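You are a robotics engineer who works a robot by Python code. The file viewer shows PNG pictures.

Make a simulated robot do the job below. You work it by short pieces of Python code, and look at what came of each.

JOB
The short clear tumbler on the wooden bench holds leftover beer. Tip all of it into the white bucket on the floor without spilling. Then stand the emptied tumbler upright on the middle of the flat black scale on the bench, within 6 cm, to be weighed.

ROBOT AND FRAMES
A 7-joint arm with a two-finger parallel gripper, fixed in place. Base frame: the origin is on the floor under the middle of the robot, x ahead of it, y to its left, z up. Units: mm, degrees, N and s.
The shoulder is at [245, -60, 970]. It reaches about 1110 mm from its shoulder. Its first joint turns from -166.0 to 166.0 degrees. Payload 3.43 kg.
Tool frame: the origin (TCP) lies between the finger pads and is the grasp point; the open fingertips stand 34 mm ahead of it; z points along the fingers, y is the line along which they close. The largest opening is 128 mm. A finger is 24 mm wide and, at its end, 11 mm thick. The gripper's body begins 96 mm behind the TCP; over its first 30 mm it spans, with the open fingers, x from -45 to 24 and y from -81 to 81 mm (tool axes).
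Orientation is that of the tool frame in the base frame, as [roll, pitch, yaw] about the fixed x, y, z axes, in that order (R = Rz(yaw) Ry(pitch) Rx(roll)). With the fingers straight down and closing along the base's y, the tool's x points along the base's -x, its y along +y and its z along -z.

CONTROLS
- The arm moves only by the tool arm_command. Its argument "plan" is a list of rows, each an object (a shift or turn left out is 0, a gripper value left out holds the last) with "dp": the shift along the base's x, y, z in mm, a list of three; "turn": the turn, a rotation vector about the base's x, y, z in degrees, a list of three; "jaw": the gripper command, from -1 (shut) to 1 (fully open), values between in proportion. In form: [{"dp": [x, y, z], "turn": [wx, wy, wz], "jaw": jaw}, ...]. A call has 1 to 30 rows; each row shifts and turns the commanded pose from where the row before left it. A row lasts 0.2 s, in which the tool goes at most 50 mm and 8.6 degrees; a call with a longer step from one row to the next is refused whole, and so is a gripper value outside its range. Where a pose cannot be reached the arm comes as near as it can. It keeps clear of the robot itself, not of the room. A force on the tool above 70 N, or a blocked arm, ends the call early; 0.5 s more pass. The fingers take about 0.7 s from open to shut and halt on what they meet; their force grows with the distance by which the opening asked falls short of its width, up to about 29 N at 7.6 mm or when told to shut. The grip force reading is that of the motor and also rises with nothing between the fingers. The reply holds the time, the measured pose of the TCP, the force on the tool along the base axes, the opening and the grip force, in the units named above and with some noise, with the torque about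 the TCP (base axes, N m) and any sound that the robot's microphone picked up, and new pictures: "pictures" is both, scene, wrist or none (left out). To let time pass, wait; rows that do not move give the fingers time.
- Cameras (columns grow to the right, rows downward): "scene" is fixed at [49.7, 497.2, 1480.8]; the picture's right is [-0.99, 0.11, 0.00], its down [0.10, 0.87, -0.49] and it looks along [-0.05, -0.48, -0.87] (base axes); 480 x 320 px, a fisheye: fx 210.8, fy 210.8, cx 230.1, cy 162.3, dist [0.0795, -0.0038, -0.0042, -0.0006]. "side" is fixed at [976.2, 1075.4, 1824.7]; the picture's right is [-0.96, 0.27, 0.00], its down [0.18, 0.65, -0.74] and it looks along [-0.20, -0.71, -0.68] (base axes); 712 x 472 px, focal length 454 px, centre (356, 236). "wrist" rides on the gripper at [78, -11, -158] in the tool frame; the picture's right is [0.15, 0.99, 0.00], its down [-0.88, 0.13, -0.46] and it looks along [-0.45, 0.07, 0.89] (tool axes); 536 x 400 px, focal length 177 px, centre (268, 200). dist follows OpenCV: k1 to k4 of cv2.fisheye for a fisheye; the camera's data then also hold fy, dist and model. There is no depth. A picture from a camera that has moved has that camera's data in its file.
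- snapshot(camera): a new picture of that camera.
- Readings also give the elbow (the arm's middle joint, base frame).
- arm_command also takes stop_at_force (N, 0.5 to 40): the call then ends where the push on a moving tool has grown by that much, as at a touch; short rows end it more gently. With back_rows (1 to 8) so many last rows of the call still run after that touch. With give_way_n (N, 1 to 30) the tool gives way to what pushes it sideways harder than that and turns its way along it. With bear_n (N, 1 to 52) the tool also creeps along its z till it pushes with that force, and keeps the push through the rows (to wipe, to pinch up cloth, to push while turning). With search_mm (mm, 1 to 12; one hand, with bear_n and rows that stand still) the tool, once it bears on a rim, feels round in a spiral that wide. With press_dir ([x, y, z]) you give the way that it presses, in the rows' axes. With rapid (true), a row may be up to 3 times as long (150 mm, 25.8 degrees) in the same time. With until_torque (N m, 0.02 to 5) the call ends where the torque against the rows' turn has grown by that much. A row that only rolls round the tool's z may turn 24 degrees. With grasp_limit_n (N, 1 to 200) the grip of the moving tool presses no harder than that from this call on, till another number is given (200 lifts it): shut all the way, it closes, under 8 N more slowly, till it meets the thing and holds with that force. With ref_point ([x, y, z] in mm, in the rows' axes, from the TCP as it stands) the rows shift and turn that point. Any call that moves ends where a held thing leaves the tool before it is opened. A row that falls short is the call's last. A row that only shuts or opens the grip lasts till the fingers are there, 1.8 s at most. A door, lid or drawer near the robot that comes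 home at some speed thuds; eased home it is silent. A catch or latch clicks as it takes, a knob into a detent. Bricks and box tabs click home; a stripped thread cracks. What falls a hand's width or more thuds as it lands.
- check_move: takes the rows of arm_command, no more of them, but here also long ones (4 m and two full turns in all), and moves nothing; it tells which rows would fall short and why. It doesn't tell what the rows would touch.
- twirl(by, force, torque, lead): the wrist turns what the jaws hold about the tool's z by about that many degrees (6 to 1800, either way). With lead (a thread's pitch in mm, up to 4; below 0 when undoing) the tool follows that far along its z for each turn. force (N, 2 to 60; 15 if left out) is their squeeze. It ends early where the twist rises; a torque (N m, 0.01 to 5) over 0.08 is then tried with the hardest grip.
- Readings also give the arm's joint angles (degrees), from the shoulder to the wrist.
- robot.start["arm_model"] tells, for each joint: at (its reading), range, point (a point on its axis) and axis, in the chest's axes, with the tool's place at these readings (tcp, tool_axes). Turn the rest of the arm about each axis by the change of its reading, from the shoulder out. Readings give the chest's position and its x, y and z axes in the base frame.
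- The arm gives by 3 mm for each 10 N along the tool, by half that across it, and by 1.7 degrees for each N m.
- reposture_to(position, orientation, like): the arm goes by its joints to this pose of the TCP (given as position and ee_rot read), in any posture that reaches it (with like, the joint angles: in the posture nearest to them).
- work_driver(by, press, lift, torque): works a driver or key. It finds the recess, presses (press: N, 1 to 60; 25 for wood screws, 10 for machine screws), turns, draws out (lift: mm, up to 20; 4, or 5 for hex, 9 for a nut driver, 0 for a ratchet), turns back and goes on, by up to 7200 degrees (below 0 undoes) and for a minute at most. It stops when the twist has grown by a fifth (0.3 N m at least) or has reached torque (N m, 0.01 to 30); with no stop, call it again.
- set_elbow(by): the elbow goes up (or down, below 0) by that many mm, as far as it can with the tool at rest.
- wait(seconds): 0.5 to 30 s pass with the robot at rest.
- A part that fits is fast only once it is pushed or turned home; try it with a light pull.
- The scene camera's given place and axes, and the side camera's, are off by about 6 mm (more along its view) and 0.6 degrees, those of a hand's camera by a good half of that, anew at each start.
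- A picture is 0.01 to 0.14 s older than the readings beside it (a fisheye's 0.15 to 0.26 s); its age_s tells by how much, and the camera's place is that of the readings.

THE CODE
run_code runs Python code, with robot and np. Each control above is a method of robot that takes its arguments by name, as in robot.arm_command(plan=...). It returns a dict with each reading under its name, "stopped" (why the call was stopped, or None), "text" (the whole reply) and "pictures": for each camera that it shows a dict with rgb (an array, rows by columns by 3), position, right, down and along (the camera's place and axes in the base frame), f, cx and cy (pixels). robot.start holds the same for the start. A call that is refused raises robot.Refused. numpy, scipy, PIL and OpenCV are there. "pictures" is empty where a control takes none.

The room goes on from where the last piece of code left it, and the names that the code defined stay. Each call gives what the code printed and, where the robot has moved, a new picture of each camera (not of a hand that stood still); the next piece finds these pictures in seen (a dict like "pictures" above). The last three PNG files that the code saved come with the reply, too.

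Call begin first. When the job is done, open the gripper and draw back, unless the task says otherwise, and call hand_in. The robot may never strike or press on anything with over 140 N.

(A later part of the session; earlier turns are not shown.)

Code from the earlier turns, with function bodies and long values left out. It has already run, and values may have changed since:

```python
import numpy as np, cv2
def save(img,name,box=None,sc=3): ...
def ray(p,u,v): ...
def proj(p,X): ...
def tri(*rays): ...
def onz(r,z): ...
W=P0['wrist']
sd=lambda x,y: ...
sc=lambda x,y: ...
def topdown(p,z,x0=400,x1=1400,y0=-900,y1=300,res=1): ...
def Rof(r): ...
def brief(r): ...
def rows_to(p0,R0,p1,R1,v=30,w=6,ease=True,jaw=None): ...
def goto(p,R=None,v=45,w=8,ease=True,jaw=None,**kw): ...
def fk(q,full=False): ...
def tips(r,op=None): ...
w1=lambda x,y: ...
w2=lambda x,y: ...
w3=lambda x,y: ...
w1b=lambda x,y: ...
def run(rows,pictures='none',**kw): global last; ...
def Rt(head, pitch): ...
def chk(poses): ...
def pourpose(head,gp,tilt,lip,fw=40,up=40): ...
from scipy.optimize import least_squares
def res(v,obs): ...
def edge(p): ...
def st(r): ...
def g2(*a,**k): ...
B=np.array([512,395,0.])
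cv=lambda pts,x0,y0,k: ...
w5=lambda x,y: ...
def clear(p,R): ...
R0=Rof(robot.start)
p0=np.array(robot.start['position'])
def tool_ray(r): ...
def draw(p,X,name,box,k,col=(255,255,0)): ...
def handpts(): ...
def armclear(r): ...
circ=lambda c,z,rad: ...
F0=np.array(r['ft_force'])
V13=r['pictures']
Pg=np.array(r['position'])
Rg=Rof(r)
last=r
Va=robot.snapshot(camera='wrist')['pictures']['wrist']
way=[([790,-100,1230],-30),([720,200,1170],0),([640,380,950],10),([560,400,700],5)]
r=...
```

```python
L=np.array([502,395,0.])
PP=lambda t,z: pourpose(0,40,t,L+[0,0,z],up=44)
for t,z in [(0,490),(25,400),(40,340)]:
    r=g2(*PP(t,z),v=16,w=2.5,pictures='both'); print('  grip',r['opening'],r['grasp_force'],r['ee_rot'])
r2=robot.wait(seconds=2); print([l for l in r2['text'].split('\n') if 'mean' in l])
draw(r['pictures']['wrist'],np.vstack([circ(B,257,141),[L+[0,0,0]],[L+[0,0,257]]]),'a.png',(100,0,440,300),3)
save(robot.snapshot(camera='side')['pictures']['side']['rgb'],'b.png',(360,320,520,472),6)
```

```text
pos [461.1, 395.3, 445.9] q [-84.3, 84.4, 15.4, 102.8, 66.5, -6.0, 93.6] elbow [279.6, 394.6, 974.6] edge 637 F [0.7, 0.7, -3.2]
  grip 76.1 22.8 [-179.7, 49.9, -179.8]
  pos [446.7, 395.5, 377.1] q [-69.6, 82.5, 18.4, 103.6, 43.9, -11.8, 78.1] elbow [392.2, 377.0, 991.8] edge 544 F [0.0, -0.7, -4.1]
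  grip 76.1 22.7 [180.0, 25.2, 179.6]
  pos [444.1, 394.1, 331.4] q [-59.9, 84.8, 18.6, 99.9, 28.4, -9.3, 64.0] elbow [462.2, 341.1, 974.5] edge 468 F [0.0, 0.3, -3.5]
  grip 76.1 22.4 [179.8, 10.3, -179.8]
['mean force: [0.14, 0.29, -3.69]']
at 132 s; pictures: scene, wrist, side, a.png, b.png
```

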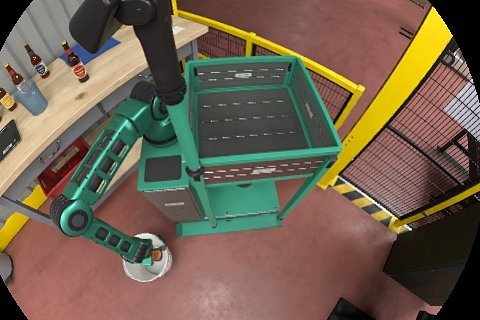

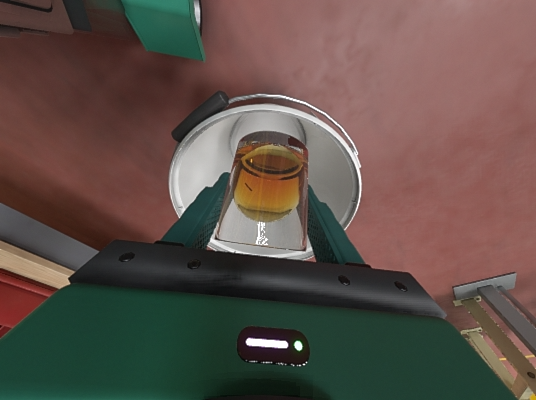

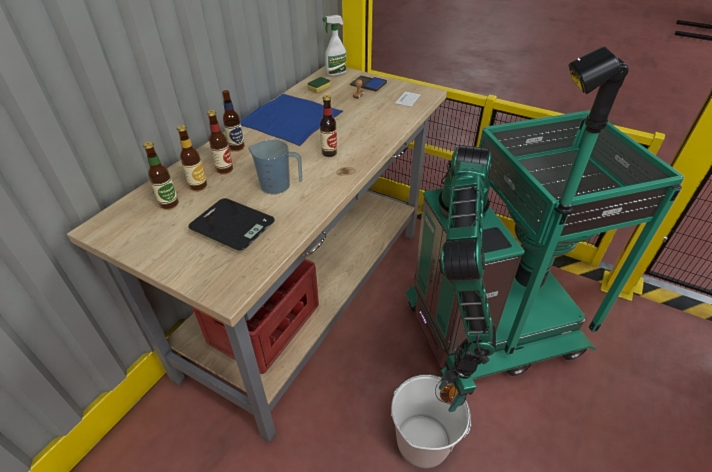

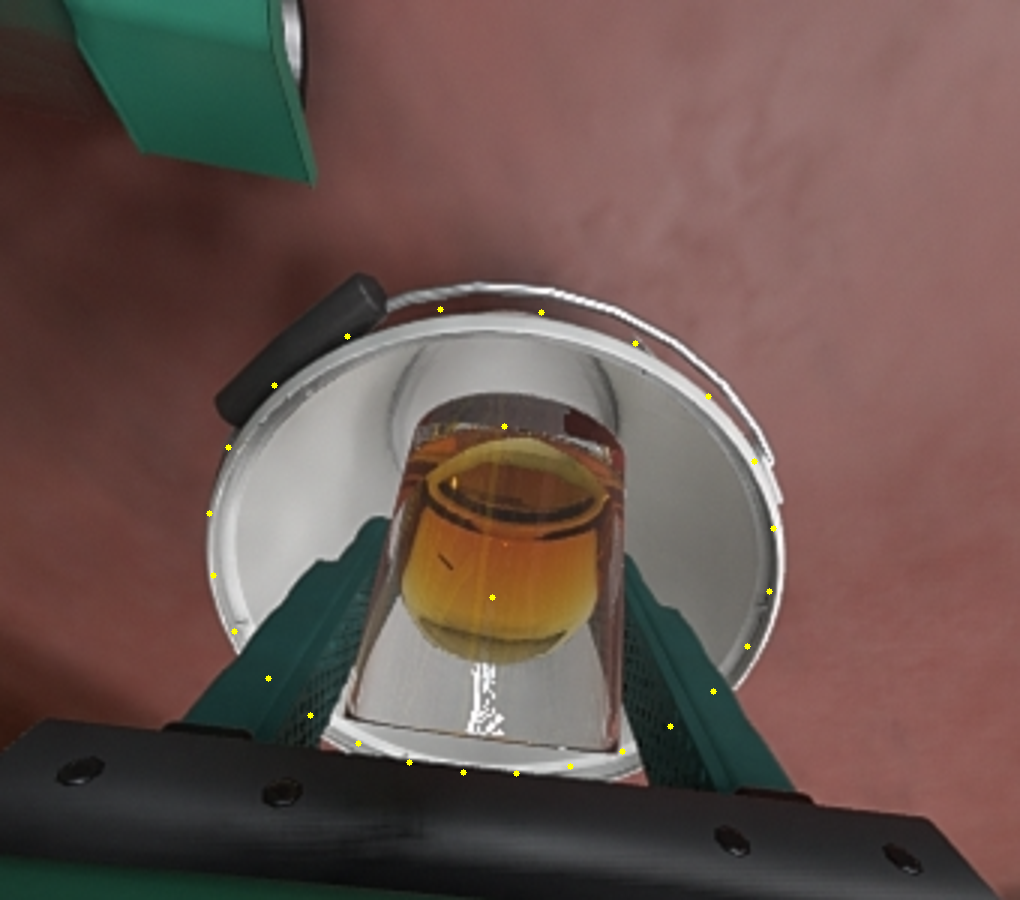

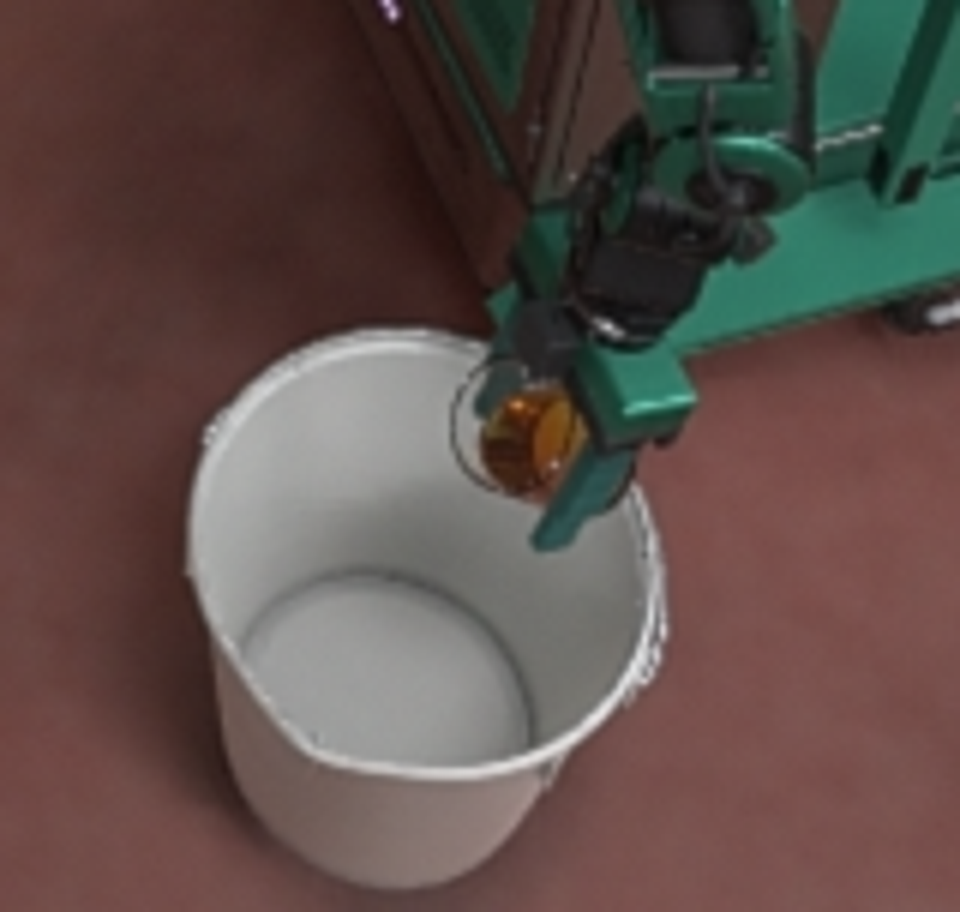

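```python
L=np.array([512,397,0.])
def path(poses):
    p=np.array(last['position']);R=Rof(last);rows=[]
    for p1,R1_ in poses:
        rows.append(dict(dp=(np.array(p1)-p).tolist(),turn=(R1_*R.inv()).as_rotvec(degrees=True).tolist())); p=np.array(p1,float);R=R1_
    return rows
zl=lambda t: np.interp(t,[50,75,95,120],[305,285,285,312])
r=g2(*PP(50,305),v=6,w=1.5,pictures='both')
ts=np.linspace(50,98,31)[1:]
rows=path([PP(t,zl(t)) for t in ts])
c=robot.check_move(plan=rows)['text']; print(c)
assert 'every row' in c
r=run(rows,pictures='both'); st(r)
save(r['pictures']['wrist']['rgb'],'a.png',(100,60,440,300),3)
r=robot.wait(seconds=2); last=r; print([l for l in r['text'].split('\n') if 'mean' in l or 'sound' in l])
save(robot.snapshot(camera='side')['pictures']['side']['rgb'],'b.png',(360,320,520,472),6)
save(robot.snapshot(camera='scene')['pictures']['scene']['rgb'],'c.png',(90,200,200,310),8)
```

```text
pos [452.3, 396.9, 308.4] q [-53.2, 87.0, 18.3, 94.6, 18.8, -1.6, 54.7] elbow [508.7, 313.2, 956.5] edge 415 F [-0.1, -0.1, -3.4]
every row is in reach
NOTE ["joints allow a turn about the tool's z of: [190.0, -270.0]"]
  pos [474.8, 397.2, 333.0] q [-32.5, 99.4, 24.0, 65.8, -4.4, 54.0, 39.5] elbow [611.1, 192.8, 858.0] edge 258 F [0.7, -1.1, -4.0]
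['mean force: [-0.02, -0.1, -3.62]']
at 143 s; pictures: scene, wrist, side, a.png, b.png, c.png
```

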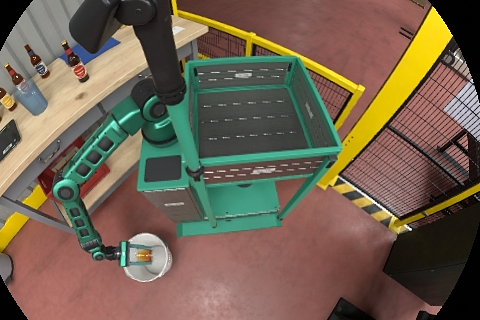

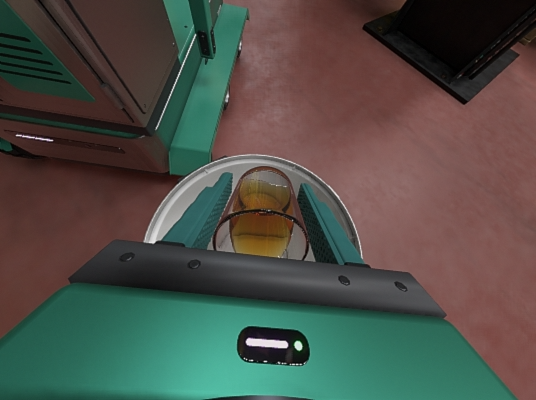

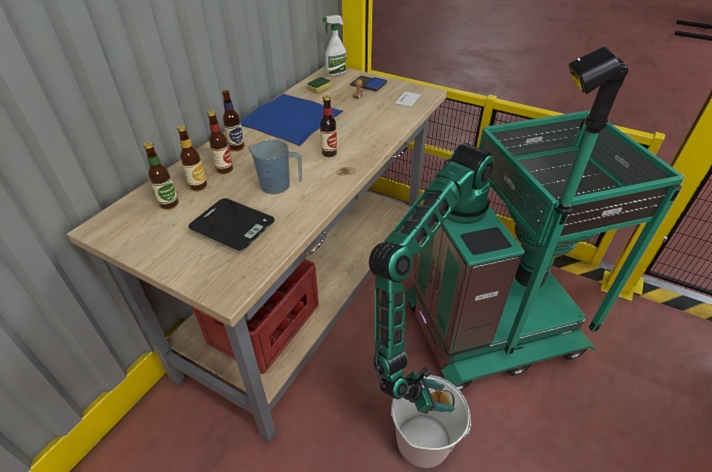

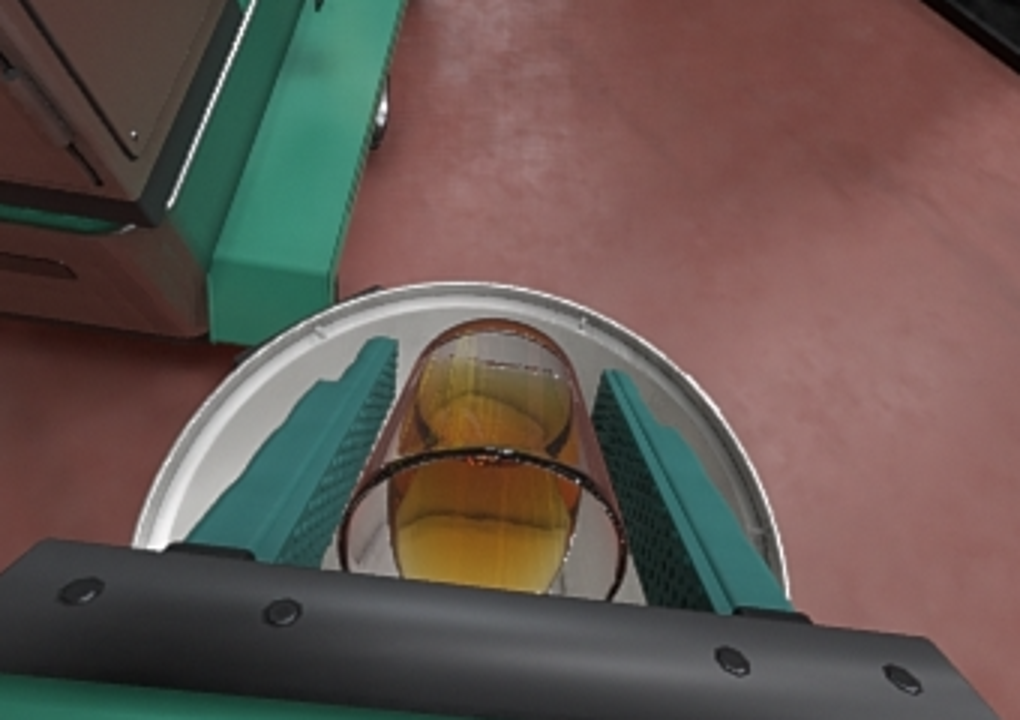

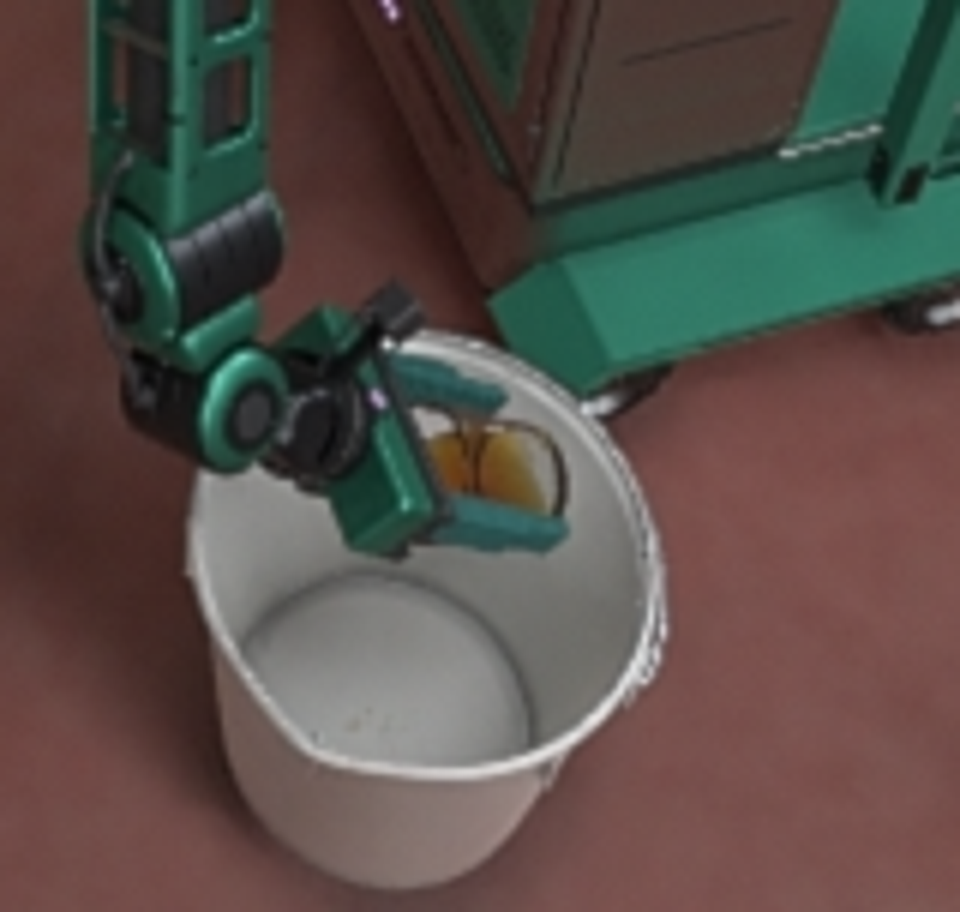

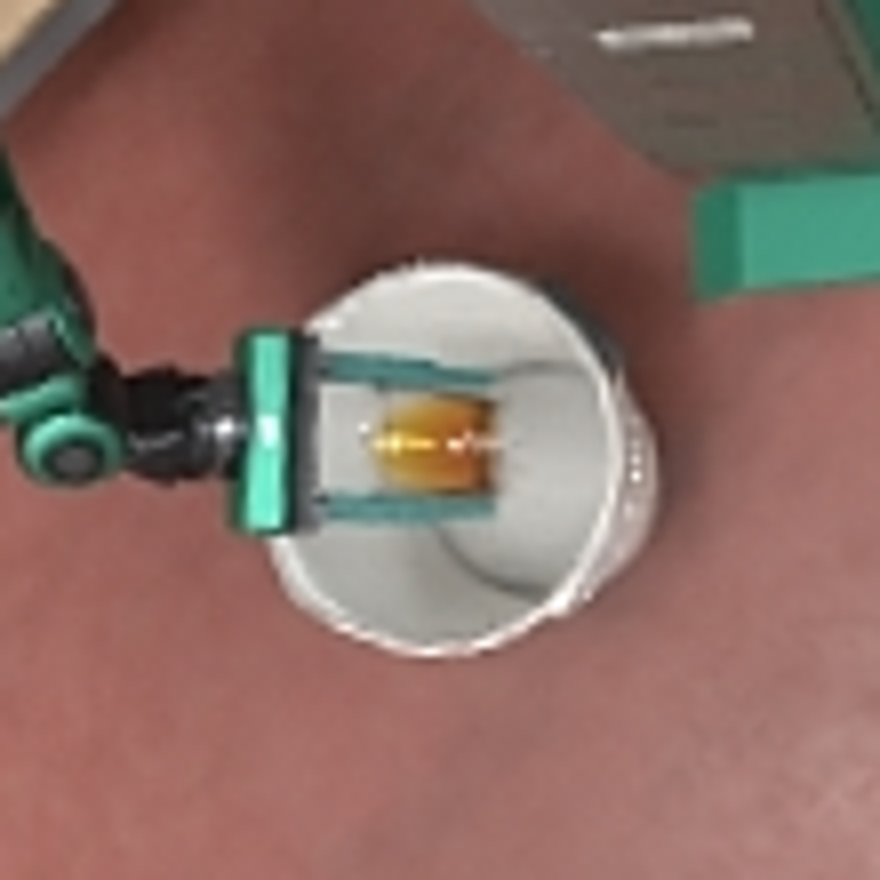

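```python
Vs=seen['wrist']; rs=dict(last); print(rs['opening'],rs['grasp_force'],rs['wrist_torque'])
Pn=np.array(last['position'])
r=g2(Pn+[10,0,25],Rt(0,40+75),v=5,w=2,pictures='both'); Vt=r['pictures']; rt_=dict(r)
r=g2(Pn+[25,0,60],Rt(0,40+45),v=6,w=2,pictures='both'); Vu=r['pictures']; ru=dict(r)
print(r['opening'],r['grasp_force'],r['ee_rot'])
save(Vu['wrist']['rgb'],'a.png',(180,130,360,290),6)
save(Va['rgb'],'b.png',(180,110,360,270),6)
save(robot.snapshot(camera='side')['pictures']['side']['rgb'],'c.png',(360,320,520,472),6)
```

```text
75.5 20.7 [0.01, 0.0, 0.03]
  pos [484.5, 398.0, 357.2] q [-38.7, 85.7, 20.0, 86.5, 3.9, 26.6, 42.5] elbow [592.7, 236.7, 964.8] edge 302 F [0.1, -0.1, -3.3]
  pos [499.7, 397.8, 392.4] q [-52.4, 76.5, 17.7, 102.4, 22.1, -1.6, 56.3] elbow [508.6, 305.1, 1037.0] edge 410 F [1.0, 0.6, -3.1]
75.5 20.5 [-179.9, 5.0, 179.9]
at 152 s; pictures: scene, wrist, side, a.png, b.png, c.png
```

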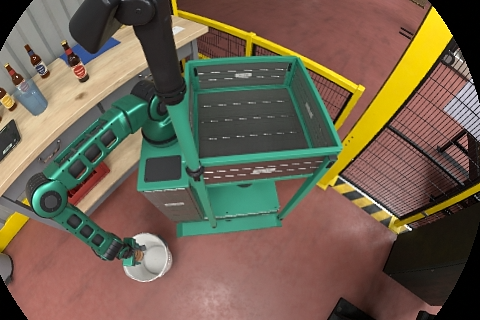

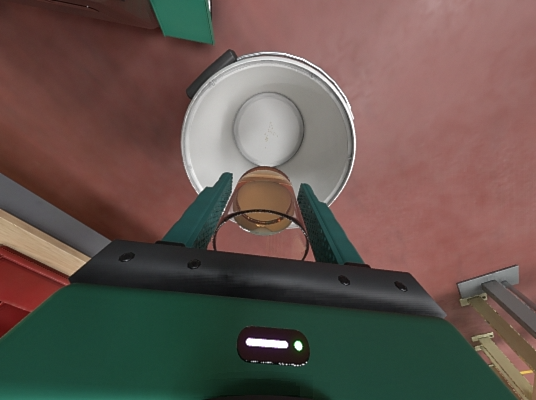

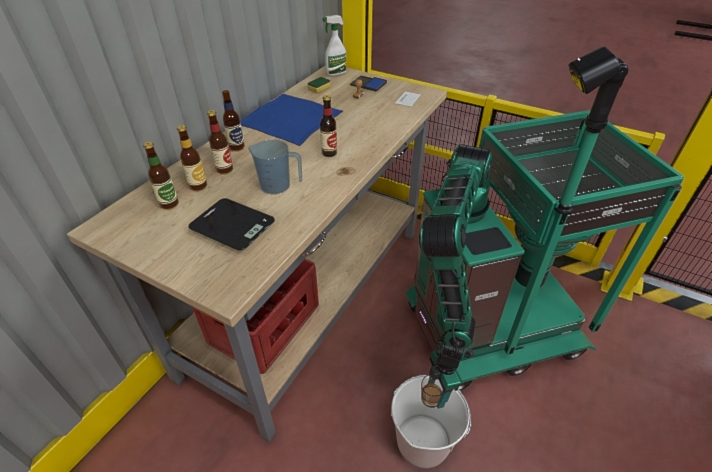

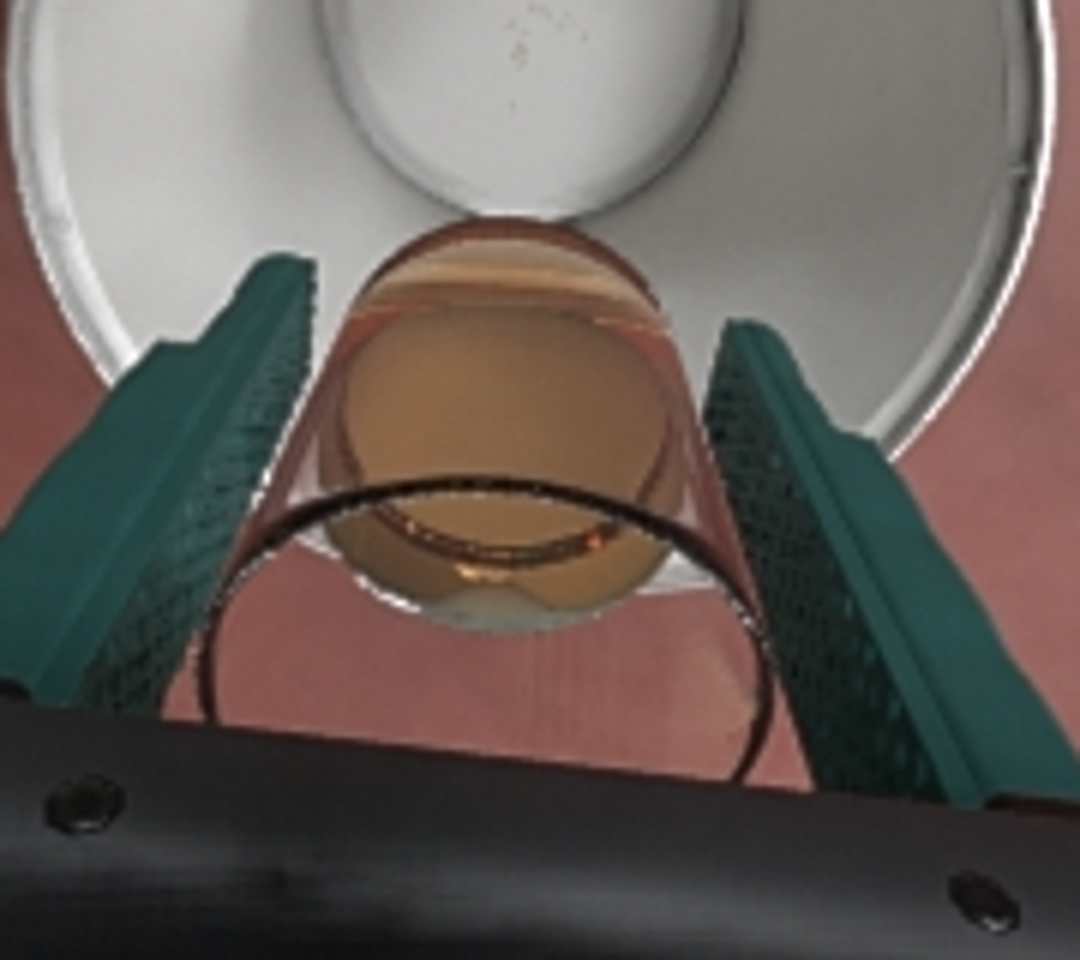

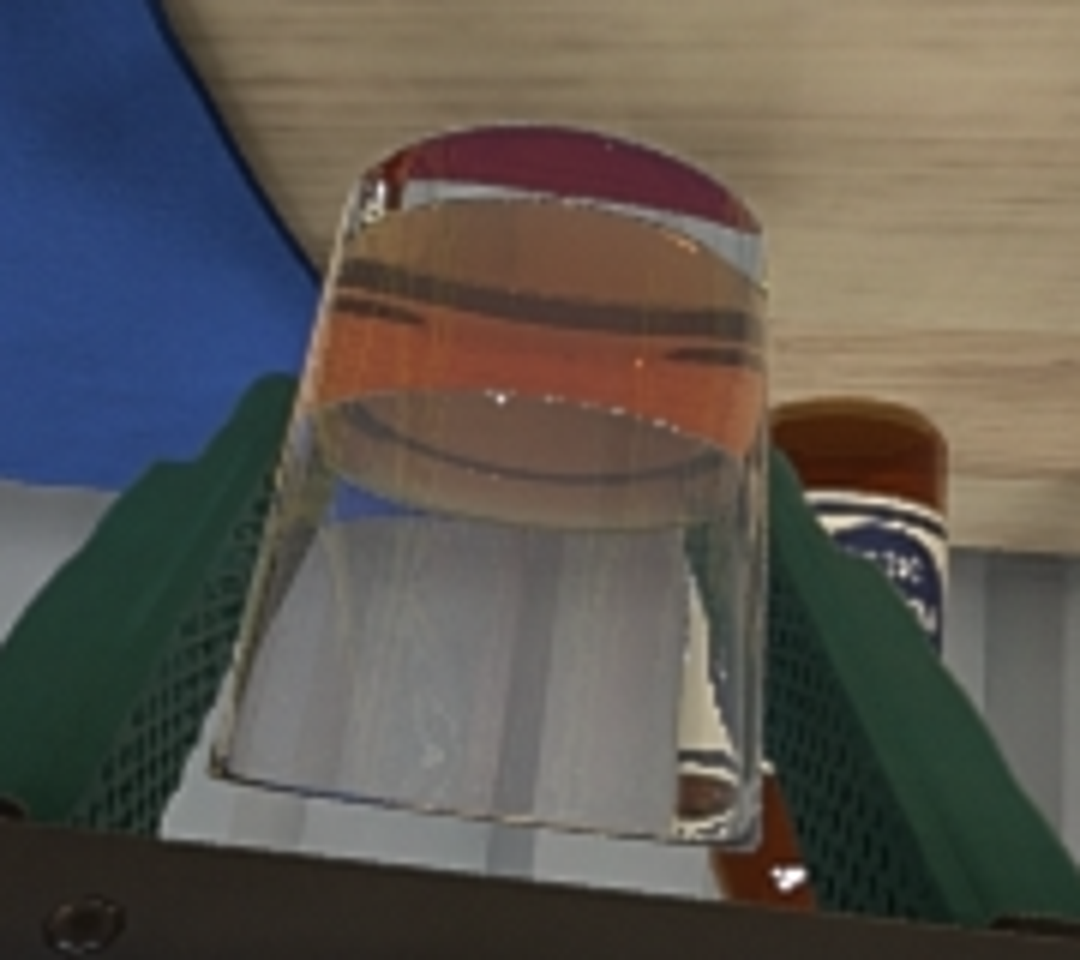

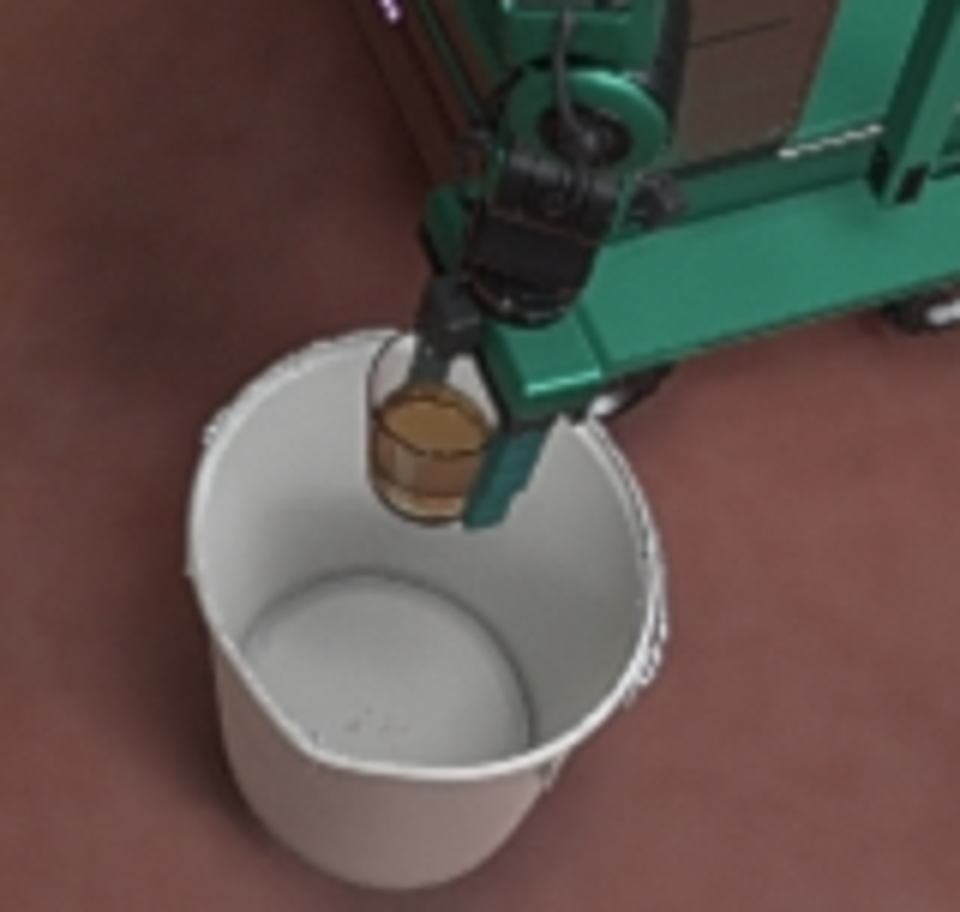

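```python
Wt=dict(position=R0.inv().apply(W['position']-p0),right=R0.inv().apply(W['right']),down=R0.inv().apply(W['down']),along=R0.inv().apply(W['along']),f=W['f'],cx=W['cx'],cy=W['cy'])
print(Wt)
aa=np.linspace(0,2*np.pi,1440)
def gcirc(v,h,rad,a=aa):
    # v: base centre x,y,z (tool), p = hand pitch at which the glass is upright, lean about the other axis
    p=np.radians(v[3]); up=np.array([-np.cos(p),np.radians(v[4]),-np.sin(p)]); up/=np.linalg.norm(up)
    e1=np.cross([0,1,0],up); e1/=np.linalg.norm(e1); e2=np.cross(up,e1)
    return np.array(v[:3])+up*h+rad*(np.outer(np.cos(a),e1)+np.outer(np.sin(a),e2))
def dist(v,h,rad,pts):
    u=proj(Wt,gcirc(v,h,rad)); return [np.linalg.norm(u-q,axis=1).min() for q in np.array(pts)]
A_rim=cv([(213,772),(350,797),(500,820),(650,838),(757,843)],180,110,6)
A_base=cv([(362,178),(410,146),(470,128),(540,124),(610,136),(690,168),(755,218)],180,110,6)
def ext(v,h,rad):
    u=proj(Wt,gcirc(v,h,rad)); return u[:,0].min(),u[:,0].max()
A_liq=cv([(310,410),(400,392),(500,390),(620,405),(720,437),(400,505),(560,532),(680,520)],180,110,6)
def rA(x):
    v=[x[0],x[1],x[2],39.7,0]; e=ext(v,x[3],x[4])
    hz=np.array([-np.sin(np.radians(39.7)),0,np.cos(np.radians(39.7))])
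    return dist(v,x[3],x[4],A_rim)+dist(v,0,x[5],A_base)+dist(v,x[6],x[7],A_liq)+[e[0]-(180+210/6-.5),e[1]-(180+760/6-.5),(x[4]-40.3)*3]
f=least_squares(rA,[38,0,32,95,40,35,42,35]); print(f.x.round(1),np.round(f.fun,1)); XA=f.x; Hh,rr,rb=XA[3:6]
U_rim=cv([(203,718),(195,670),(220,595),(290,520),(380,485),(480,476),(580,488),(680,530),(750,605),(777,680),(745,780)],180,130,6)
U_base=cv([(370,280),(420,238),(470,218),(520,214),(580,228),(630,260),(662,300)],180,130,6)
f=least_squares(lambda v:dist(v,Hh,rr,U_rim)+dist(v,0,rb,U_base),[10,0,50,78,0]); print(f.x.round(1),np.round(f.fun,1)); XU=f.x
def axis(v): return gcirc(v,0,0,np.array([0.]))[0],gcirc(v,1,0,np.array([0.]))[0]-gcirc(v,0,0,np.array([0.]))[0]
b1,u1=axis([*XA[:3],39.7,0]); b2,u2=axis(XU)
for h in (40,50,60,70,80): print(h,(b1+u1*h).round(1),(b2+u2*h).round(1))
U_liq=cv([(325,510),(380,590),(440,622),(510,635),(590,620),(660,570),(683,490),(320,450)],180,130,6)
print(np.round(dist(XU,XA[6],XA[7],U_liq),1))
```

```text
{'position': array([  77.58225399,  -10.2354221 , -158.6       ]), 'right': array([1.48126256e-01, 9.88942977e-01, 3.00000000e-04]), 'down': array([-0.88017089,  0.13203639, -0.4558    ]), 'along': array([-0.45078325,  0.06728687,  0.8901    ]), 'f': 176.7, 'cx': 268.0, 'cy': 200.0}
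[40.7 -0.9 23.5 91.9 40.3 34.6 39.3 36.7] [ 0.7  0.4  0.3  0.6  0.1  0.1  0.3  0.1  0.4  0.   0.4  0.4  0.2  0.8
  0.4  0.2  0.7  0.6  0.3  1.2  0.   0.2 -0. ]
[-13.9  -0.8  46.4  83.   -0.3] [0.3 0.  0.8 0.2 0.2 0.1 0.2 0.4 0.6 0.2 0.2 0.2 0.2 0.  0.1 0.1 0.  0.2]
40 [ 9.9 -0.9 -2.1] [-18.7  -1.    6.7]
50 [ 2.3 -0.9 -8.5] [-19.9  -1.   -3.2]
60 [ -5.4  -0.9 -14.8] [-21.2  -1.1 -13.1]
70 [-13.1  -0.9 -21.2] [-22.4  -1.1 -23.1]
80 [-20.8  -0.9 -27.6] [-23.6  -1.2 -33. ]
[2.2 0.1 0.9 1.5 1.2 0.1 3.6 3.3]
at 152 s; pictures: none, as the robot has not moved
```

```python
GP=83
S1=np.array([838,-68,900.])
Rs=Rt(-20,GP); Ps=S1-Rs.apply(XU[:3]); print(Ps)
way=[([530,398,650],0),([600,370,920],10),([700,200,1080],0),(Ps+[0,0,120],-20)]
print(chk([(p,Rt(h,GP)) for p,h in way]+[(Ps,Rs),(Ps+[0,0,120],Rs),(S1+[-60,35,130],Rt(-30,25)),(S1+[0,0,30],Rt(-30,25))]))
r=g2(np.array(last['position'])+[5,0,20],Rt(0,GP),v=6,w=1,pictures='both')
ims=[r['pictures']['wrist']['rgb']]
for p,h in way:
    r=g2(p,Rt(h,GP),v=18,w=3,pictures='both'); print('  grip',r['opening'],r['grasp_force'],r['ee_rot']); ims.append(r['pictures']['wrist']['rgb'])
    if r['opening']<74.8: print('grip changed'); break
draw(Wt|{'rgb':ims[-1]},np.vstack([gcirc(XU,Hh,rr)[::40],gcirc(XU,0,rb)[::40],gcirc(XU,XA[6],XA[7])[::40]]),'a.png',(180,130,360,290),6)
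```

```text
[820.00123168 -60.61995246 944.3733559 ]
every row is in reach
  pos [504.2, 398.3, 412.8] q [-52.8, 74.0, 17.8, 104.8, 23.4, -2.6, 57.3] elbow [508.2, 303.8, 1059.2] edge 409 F [-0.7, 0.6, -3.7]
  pos [530.5, 397.4, 650.9] q [-48.2, 45.6, 22.4, 116.8, 23.8, 14.9, 56.5] elbow [467.5, 214.1, 1263.8] edge 377 F [0.3, -0.4, -2.0]
  grip 75.5 20.3 [-179.9, 7.2, -179.8]
  pos [600.4, 370.5, 920.0] q [-39.4, 19.1, 21.5, 109.3, 18.9, 46.3, 35.3] elbow [377.0, 70.1, 1388.0] edge 343 F [1.7, 0.7, -3.4]
  grip 75.5 20.7 [-179.9, 7.1, -170.1]
  pos [699.6, 199.4, 1079.3] q [-24.3, 5.8, 11.6, 101.7, 13.7, 66.0, 22.7] elbow [319.0, -17.0, 1420.3] edge 325 F [-0.2, 0.3, -4.0]
  grip 75.4 20.1 [-179.8, 6.5, -179.7]
  pos [820.1, -60.6, 1065.6] q [-3.7, 11.2, -2.2, 96.7, 4.9, 64.4, 17.2] elbow [371.7, -53.5, 1408.9] edge 262 F [0.3, -1.2, -3.6]
  grip 75.4 20.1 [179.8, 7.2, 160.0]
at 173 s; pictures: scene, wrist, side, a.png
```

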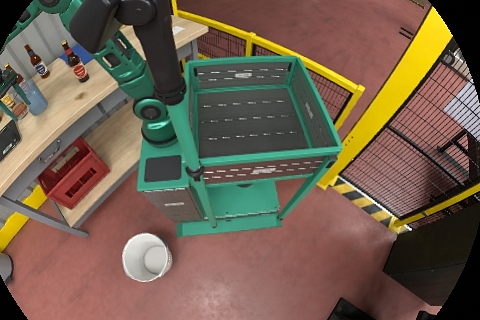

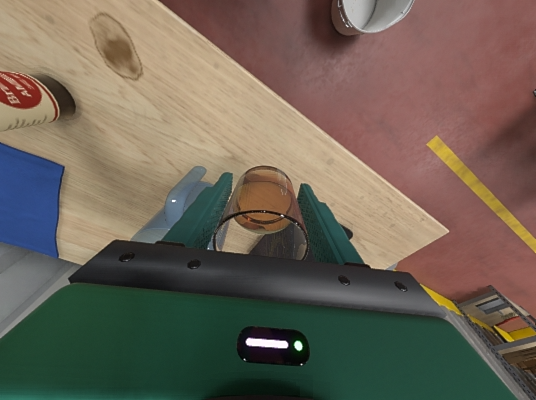

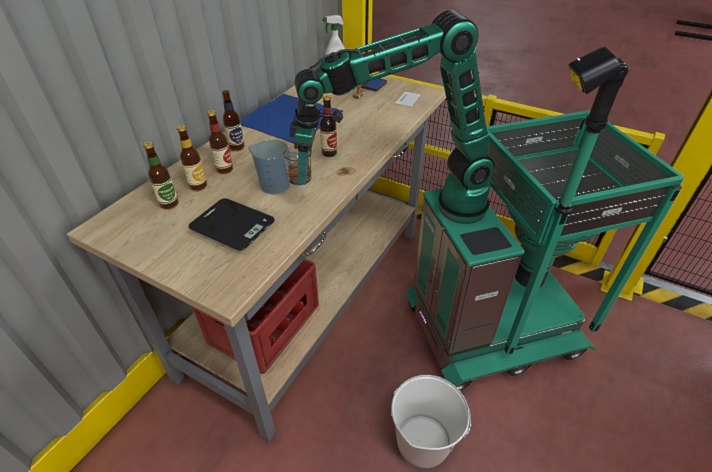

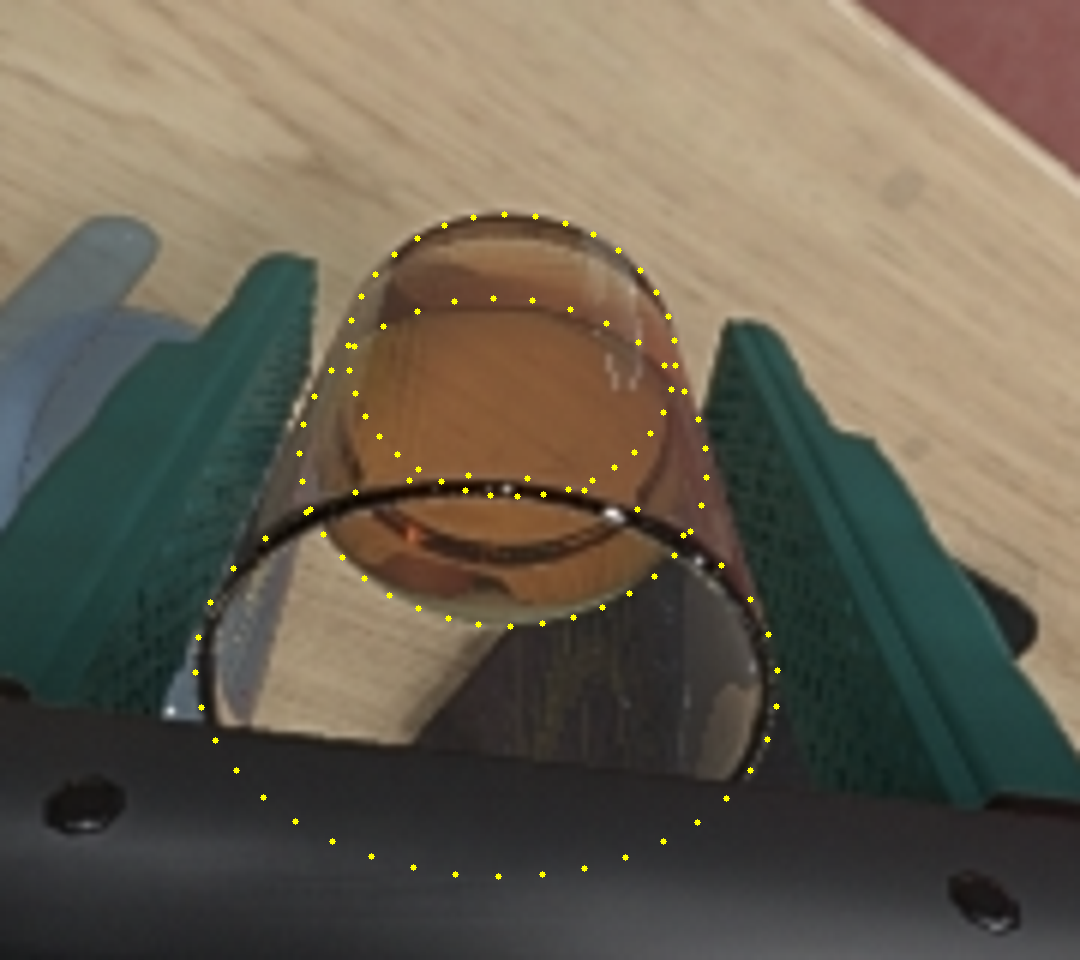

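```python
r=g2(Ps+[0,0,18],Rs,v=10)
r=run([dict(dp=[0,0,-1.5])]*20,stop_at_force=3.5,pictures='both'); brief(r)
r=robot.wait(seconds=1); last=r; print(r['text'])
im=robot.snapshot(camera='wrist')['pictures']['wrist']['rgb']
draw(Wt|{'rgb':im},np.vstack([gcirc(XU,Hh,rr)[::40],gcirc(XU,0,rb)[::40]]),'a.png',(180,130,360,290),6)
save(robot.snapshot(camera='side')['pictures']['side']['rgb'],'b.png',(220,120,360,260),6)
```

```text
pos [820.8, -60.2, 960.1] q [-2.8, 15.6, -1.4, 106.0, 3.4, 50.8, 18.8] elbow [407.5, -54.2, 1398.2] edge 236 F [-0.1, 0.1, -3.8]
NOTE ["joints allow a turn about the tool's z of: [160.0, -200.0]", "stopped in row 11: the force on the tool changed by as much as was asked; the commanded pose now lies on the row's line, as far along as the tool got"]
STOP stopped in row 11: the force on the tool changed by as much as was asked; the commanded pose now lies on the row's line, as far along as the tool got
{'stopped': "stopped in row 11: the force on the tool changed by as much as was asked; the commanded pose now lies on the row's line, as far along as the tool got", 'clock': 179.8, 'position': [819.9, -59.9, 948.5], 'ee_rot': [179.9, 7.3, 160.0], 'ft_force': [-0.8, -0.1, -2.6], 'wrist_torque': [-0.06, 0.02, -0.01], 'opening': 75.4, 'grasp_force': 19.9, 'joint angles': [-2.8, 16.3, -1.4, 107.0, 3.3, 49.0, 18.8], 'elbow': [412.6, -52.6, 1396.4]}
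clock: 180.8
position: [820.0, -59.9, 948.5]
ee_rot: [179.9, 7.3, 160.0]
ft_force: [0.1, -1.2, -2.8]
mean force: [-0.46, 0.17, -2.19]
wrist_torque: [-0.03, 0.05, 0.01]
opening: 75.4
grasp_force: 20.1
joint angles: [-2.8, 16.3, -1.4, 107.0, 3.3, 49.0, 18.9]
elbow: [412.6, -52.6, 1396.4]
chest position: [258.3, 0.5, 966.7]
chest axes: [[0.9999, 0.0, -0.0138], [0.0, 1.0, 0.0], [0.0138, 0.0, 0.9999]]
at 181 s; pictures: scene, wrist, side, a.png, b.png
```

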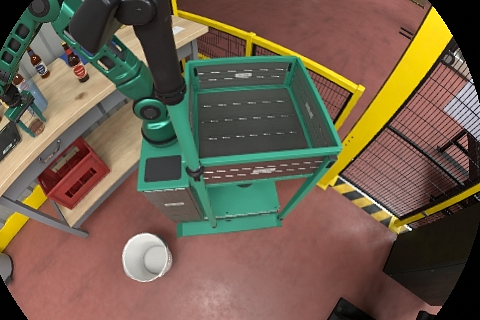

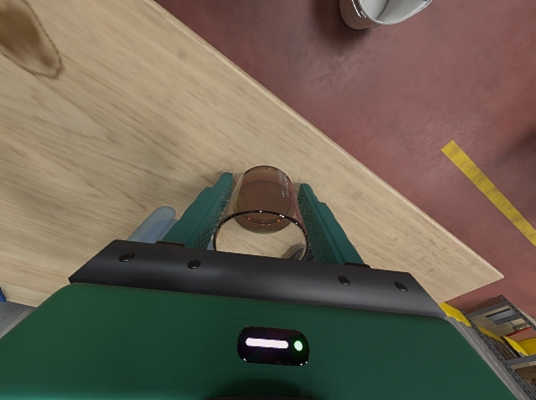

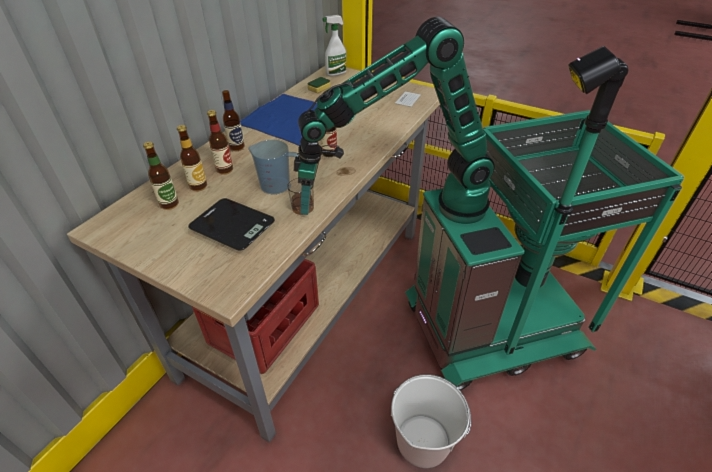

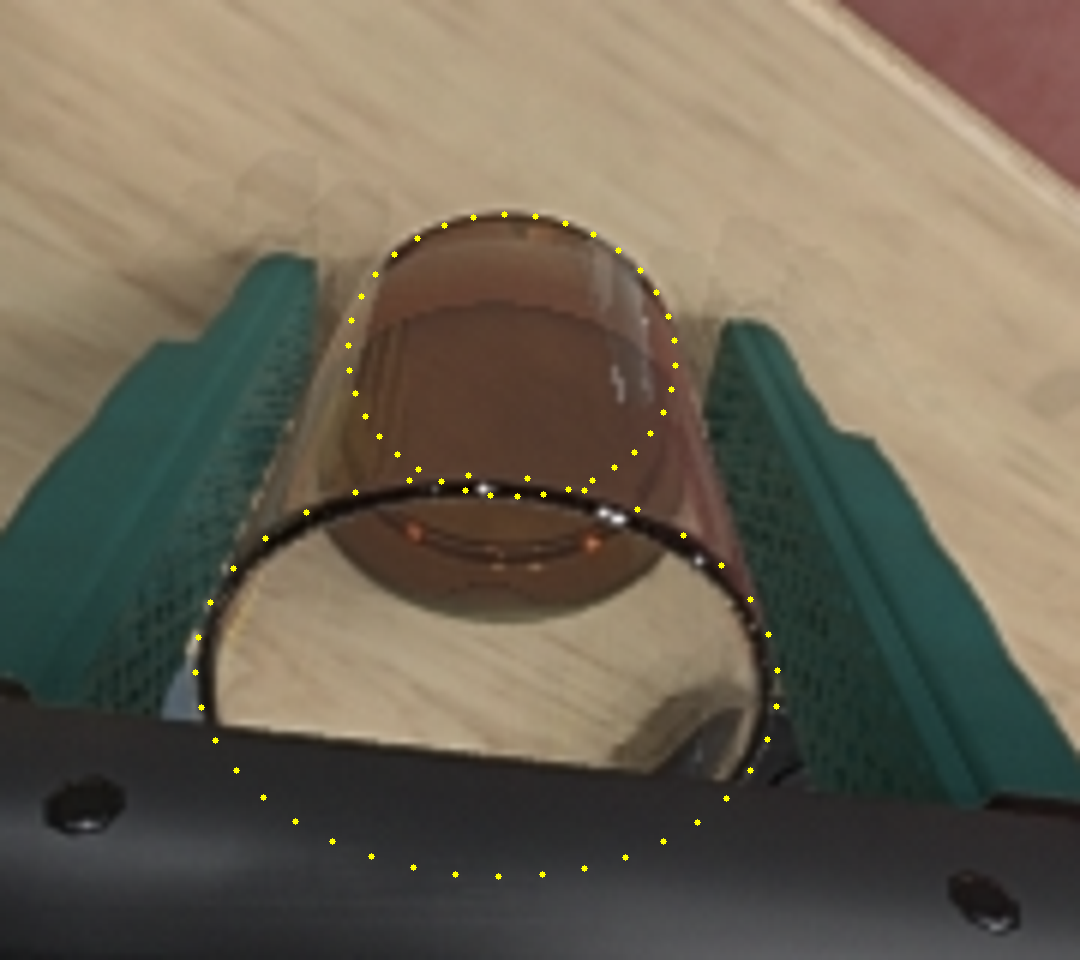

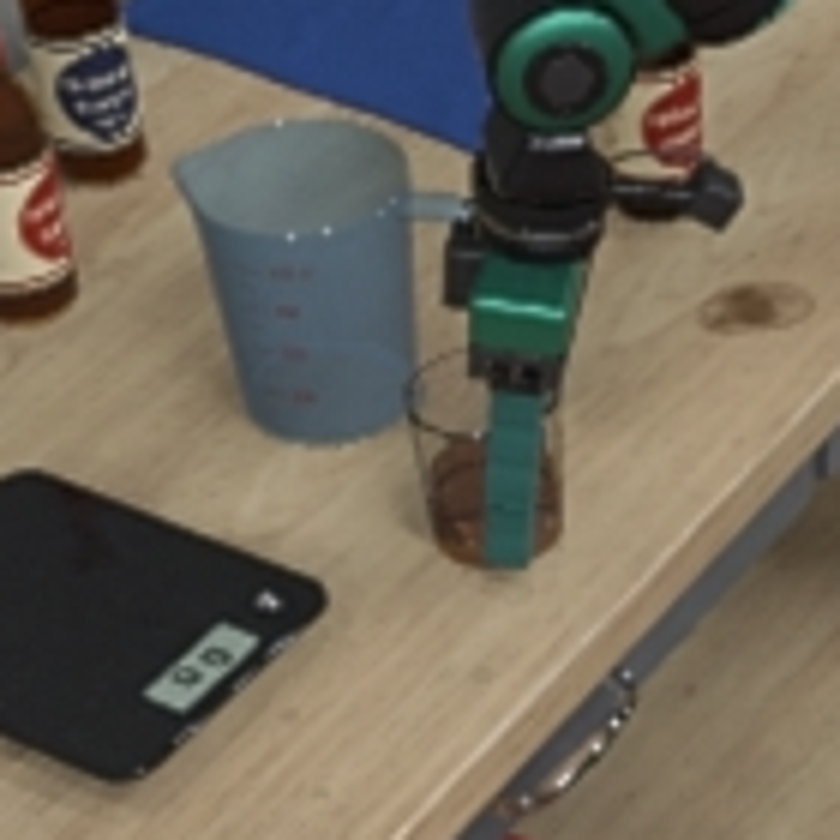

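```python
r=run([dict(dp=[0,0,-0.5])]*2+[{}]*4); print(r['position'])
r=run([dict(jaw=j) for j in (0.14,0.14,0.14,0.2,0.2,0.26,0.26,0.32,0.4,0.5,0.6,0.65,0.65,0.65)],pictures='both'); brief(r)
Vr=r['pictures']
draw(Wt|{'rgb':Vr['wrist']['rgb']},np.vstack([gcirc(XU,Hh,rr)[::40],gcirc(XU,0,rb)[::40]]),'a.png',(180,130,360,290),6)
r=g2(np.array(last['position'])+[0,0,125],None,v=10,pictures='both'); V14=r['pictures']
save(V14['wrist']['rgb'],'b.png',(180,90,360,250),6)
```

```text
NOTE ['mean force: [-0.47, 0.63, 0.48]', "joints allow a turn about the tool's z of: [160.0, -200.0]"]
[819.6, -59.7, 948.2]
NOTE ['mean force: [-0.07, 0.04, -0.45]', "joints allow a turn about the tool's z of: [160.0, -200.0]"]
{'stopped': None, 'clock': 187.2, 'position': [819.5, -60.0, 947.5], 'ee_rot': [180.0, 7.3, 159.8], 'ft_force': [-0.3, 0.4, 0.3], 'wrist_torque': [-0.02, 0.01, -0.01], 'opening': 105.2, 'grasp_force': 0.1, 'joint angles': [-2.9, 16.4, -1.4, 107.1, 3.5, 48.9, 18.8], 'elbow': [413.6, -51.4, 1396.7]}
  pos [819.3, -60.5, 1072.5] q [-3.9, 11.1, -2.1, 95.7, 5.6, 65.5, 16.6] elbow [372.9, -52.4, 1407.2] edge 262 F [-0.4, -0.2, 0.0]
at 191 s; pictures: scene, wrist, side, a.png, b.png
```

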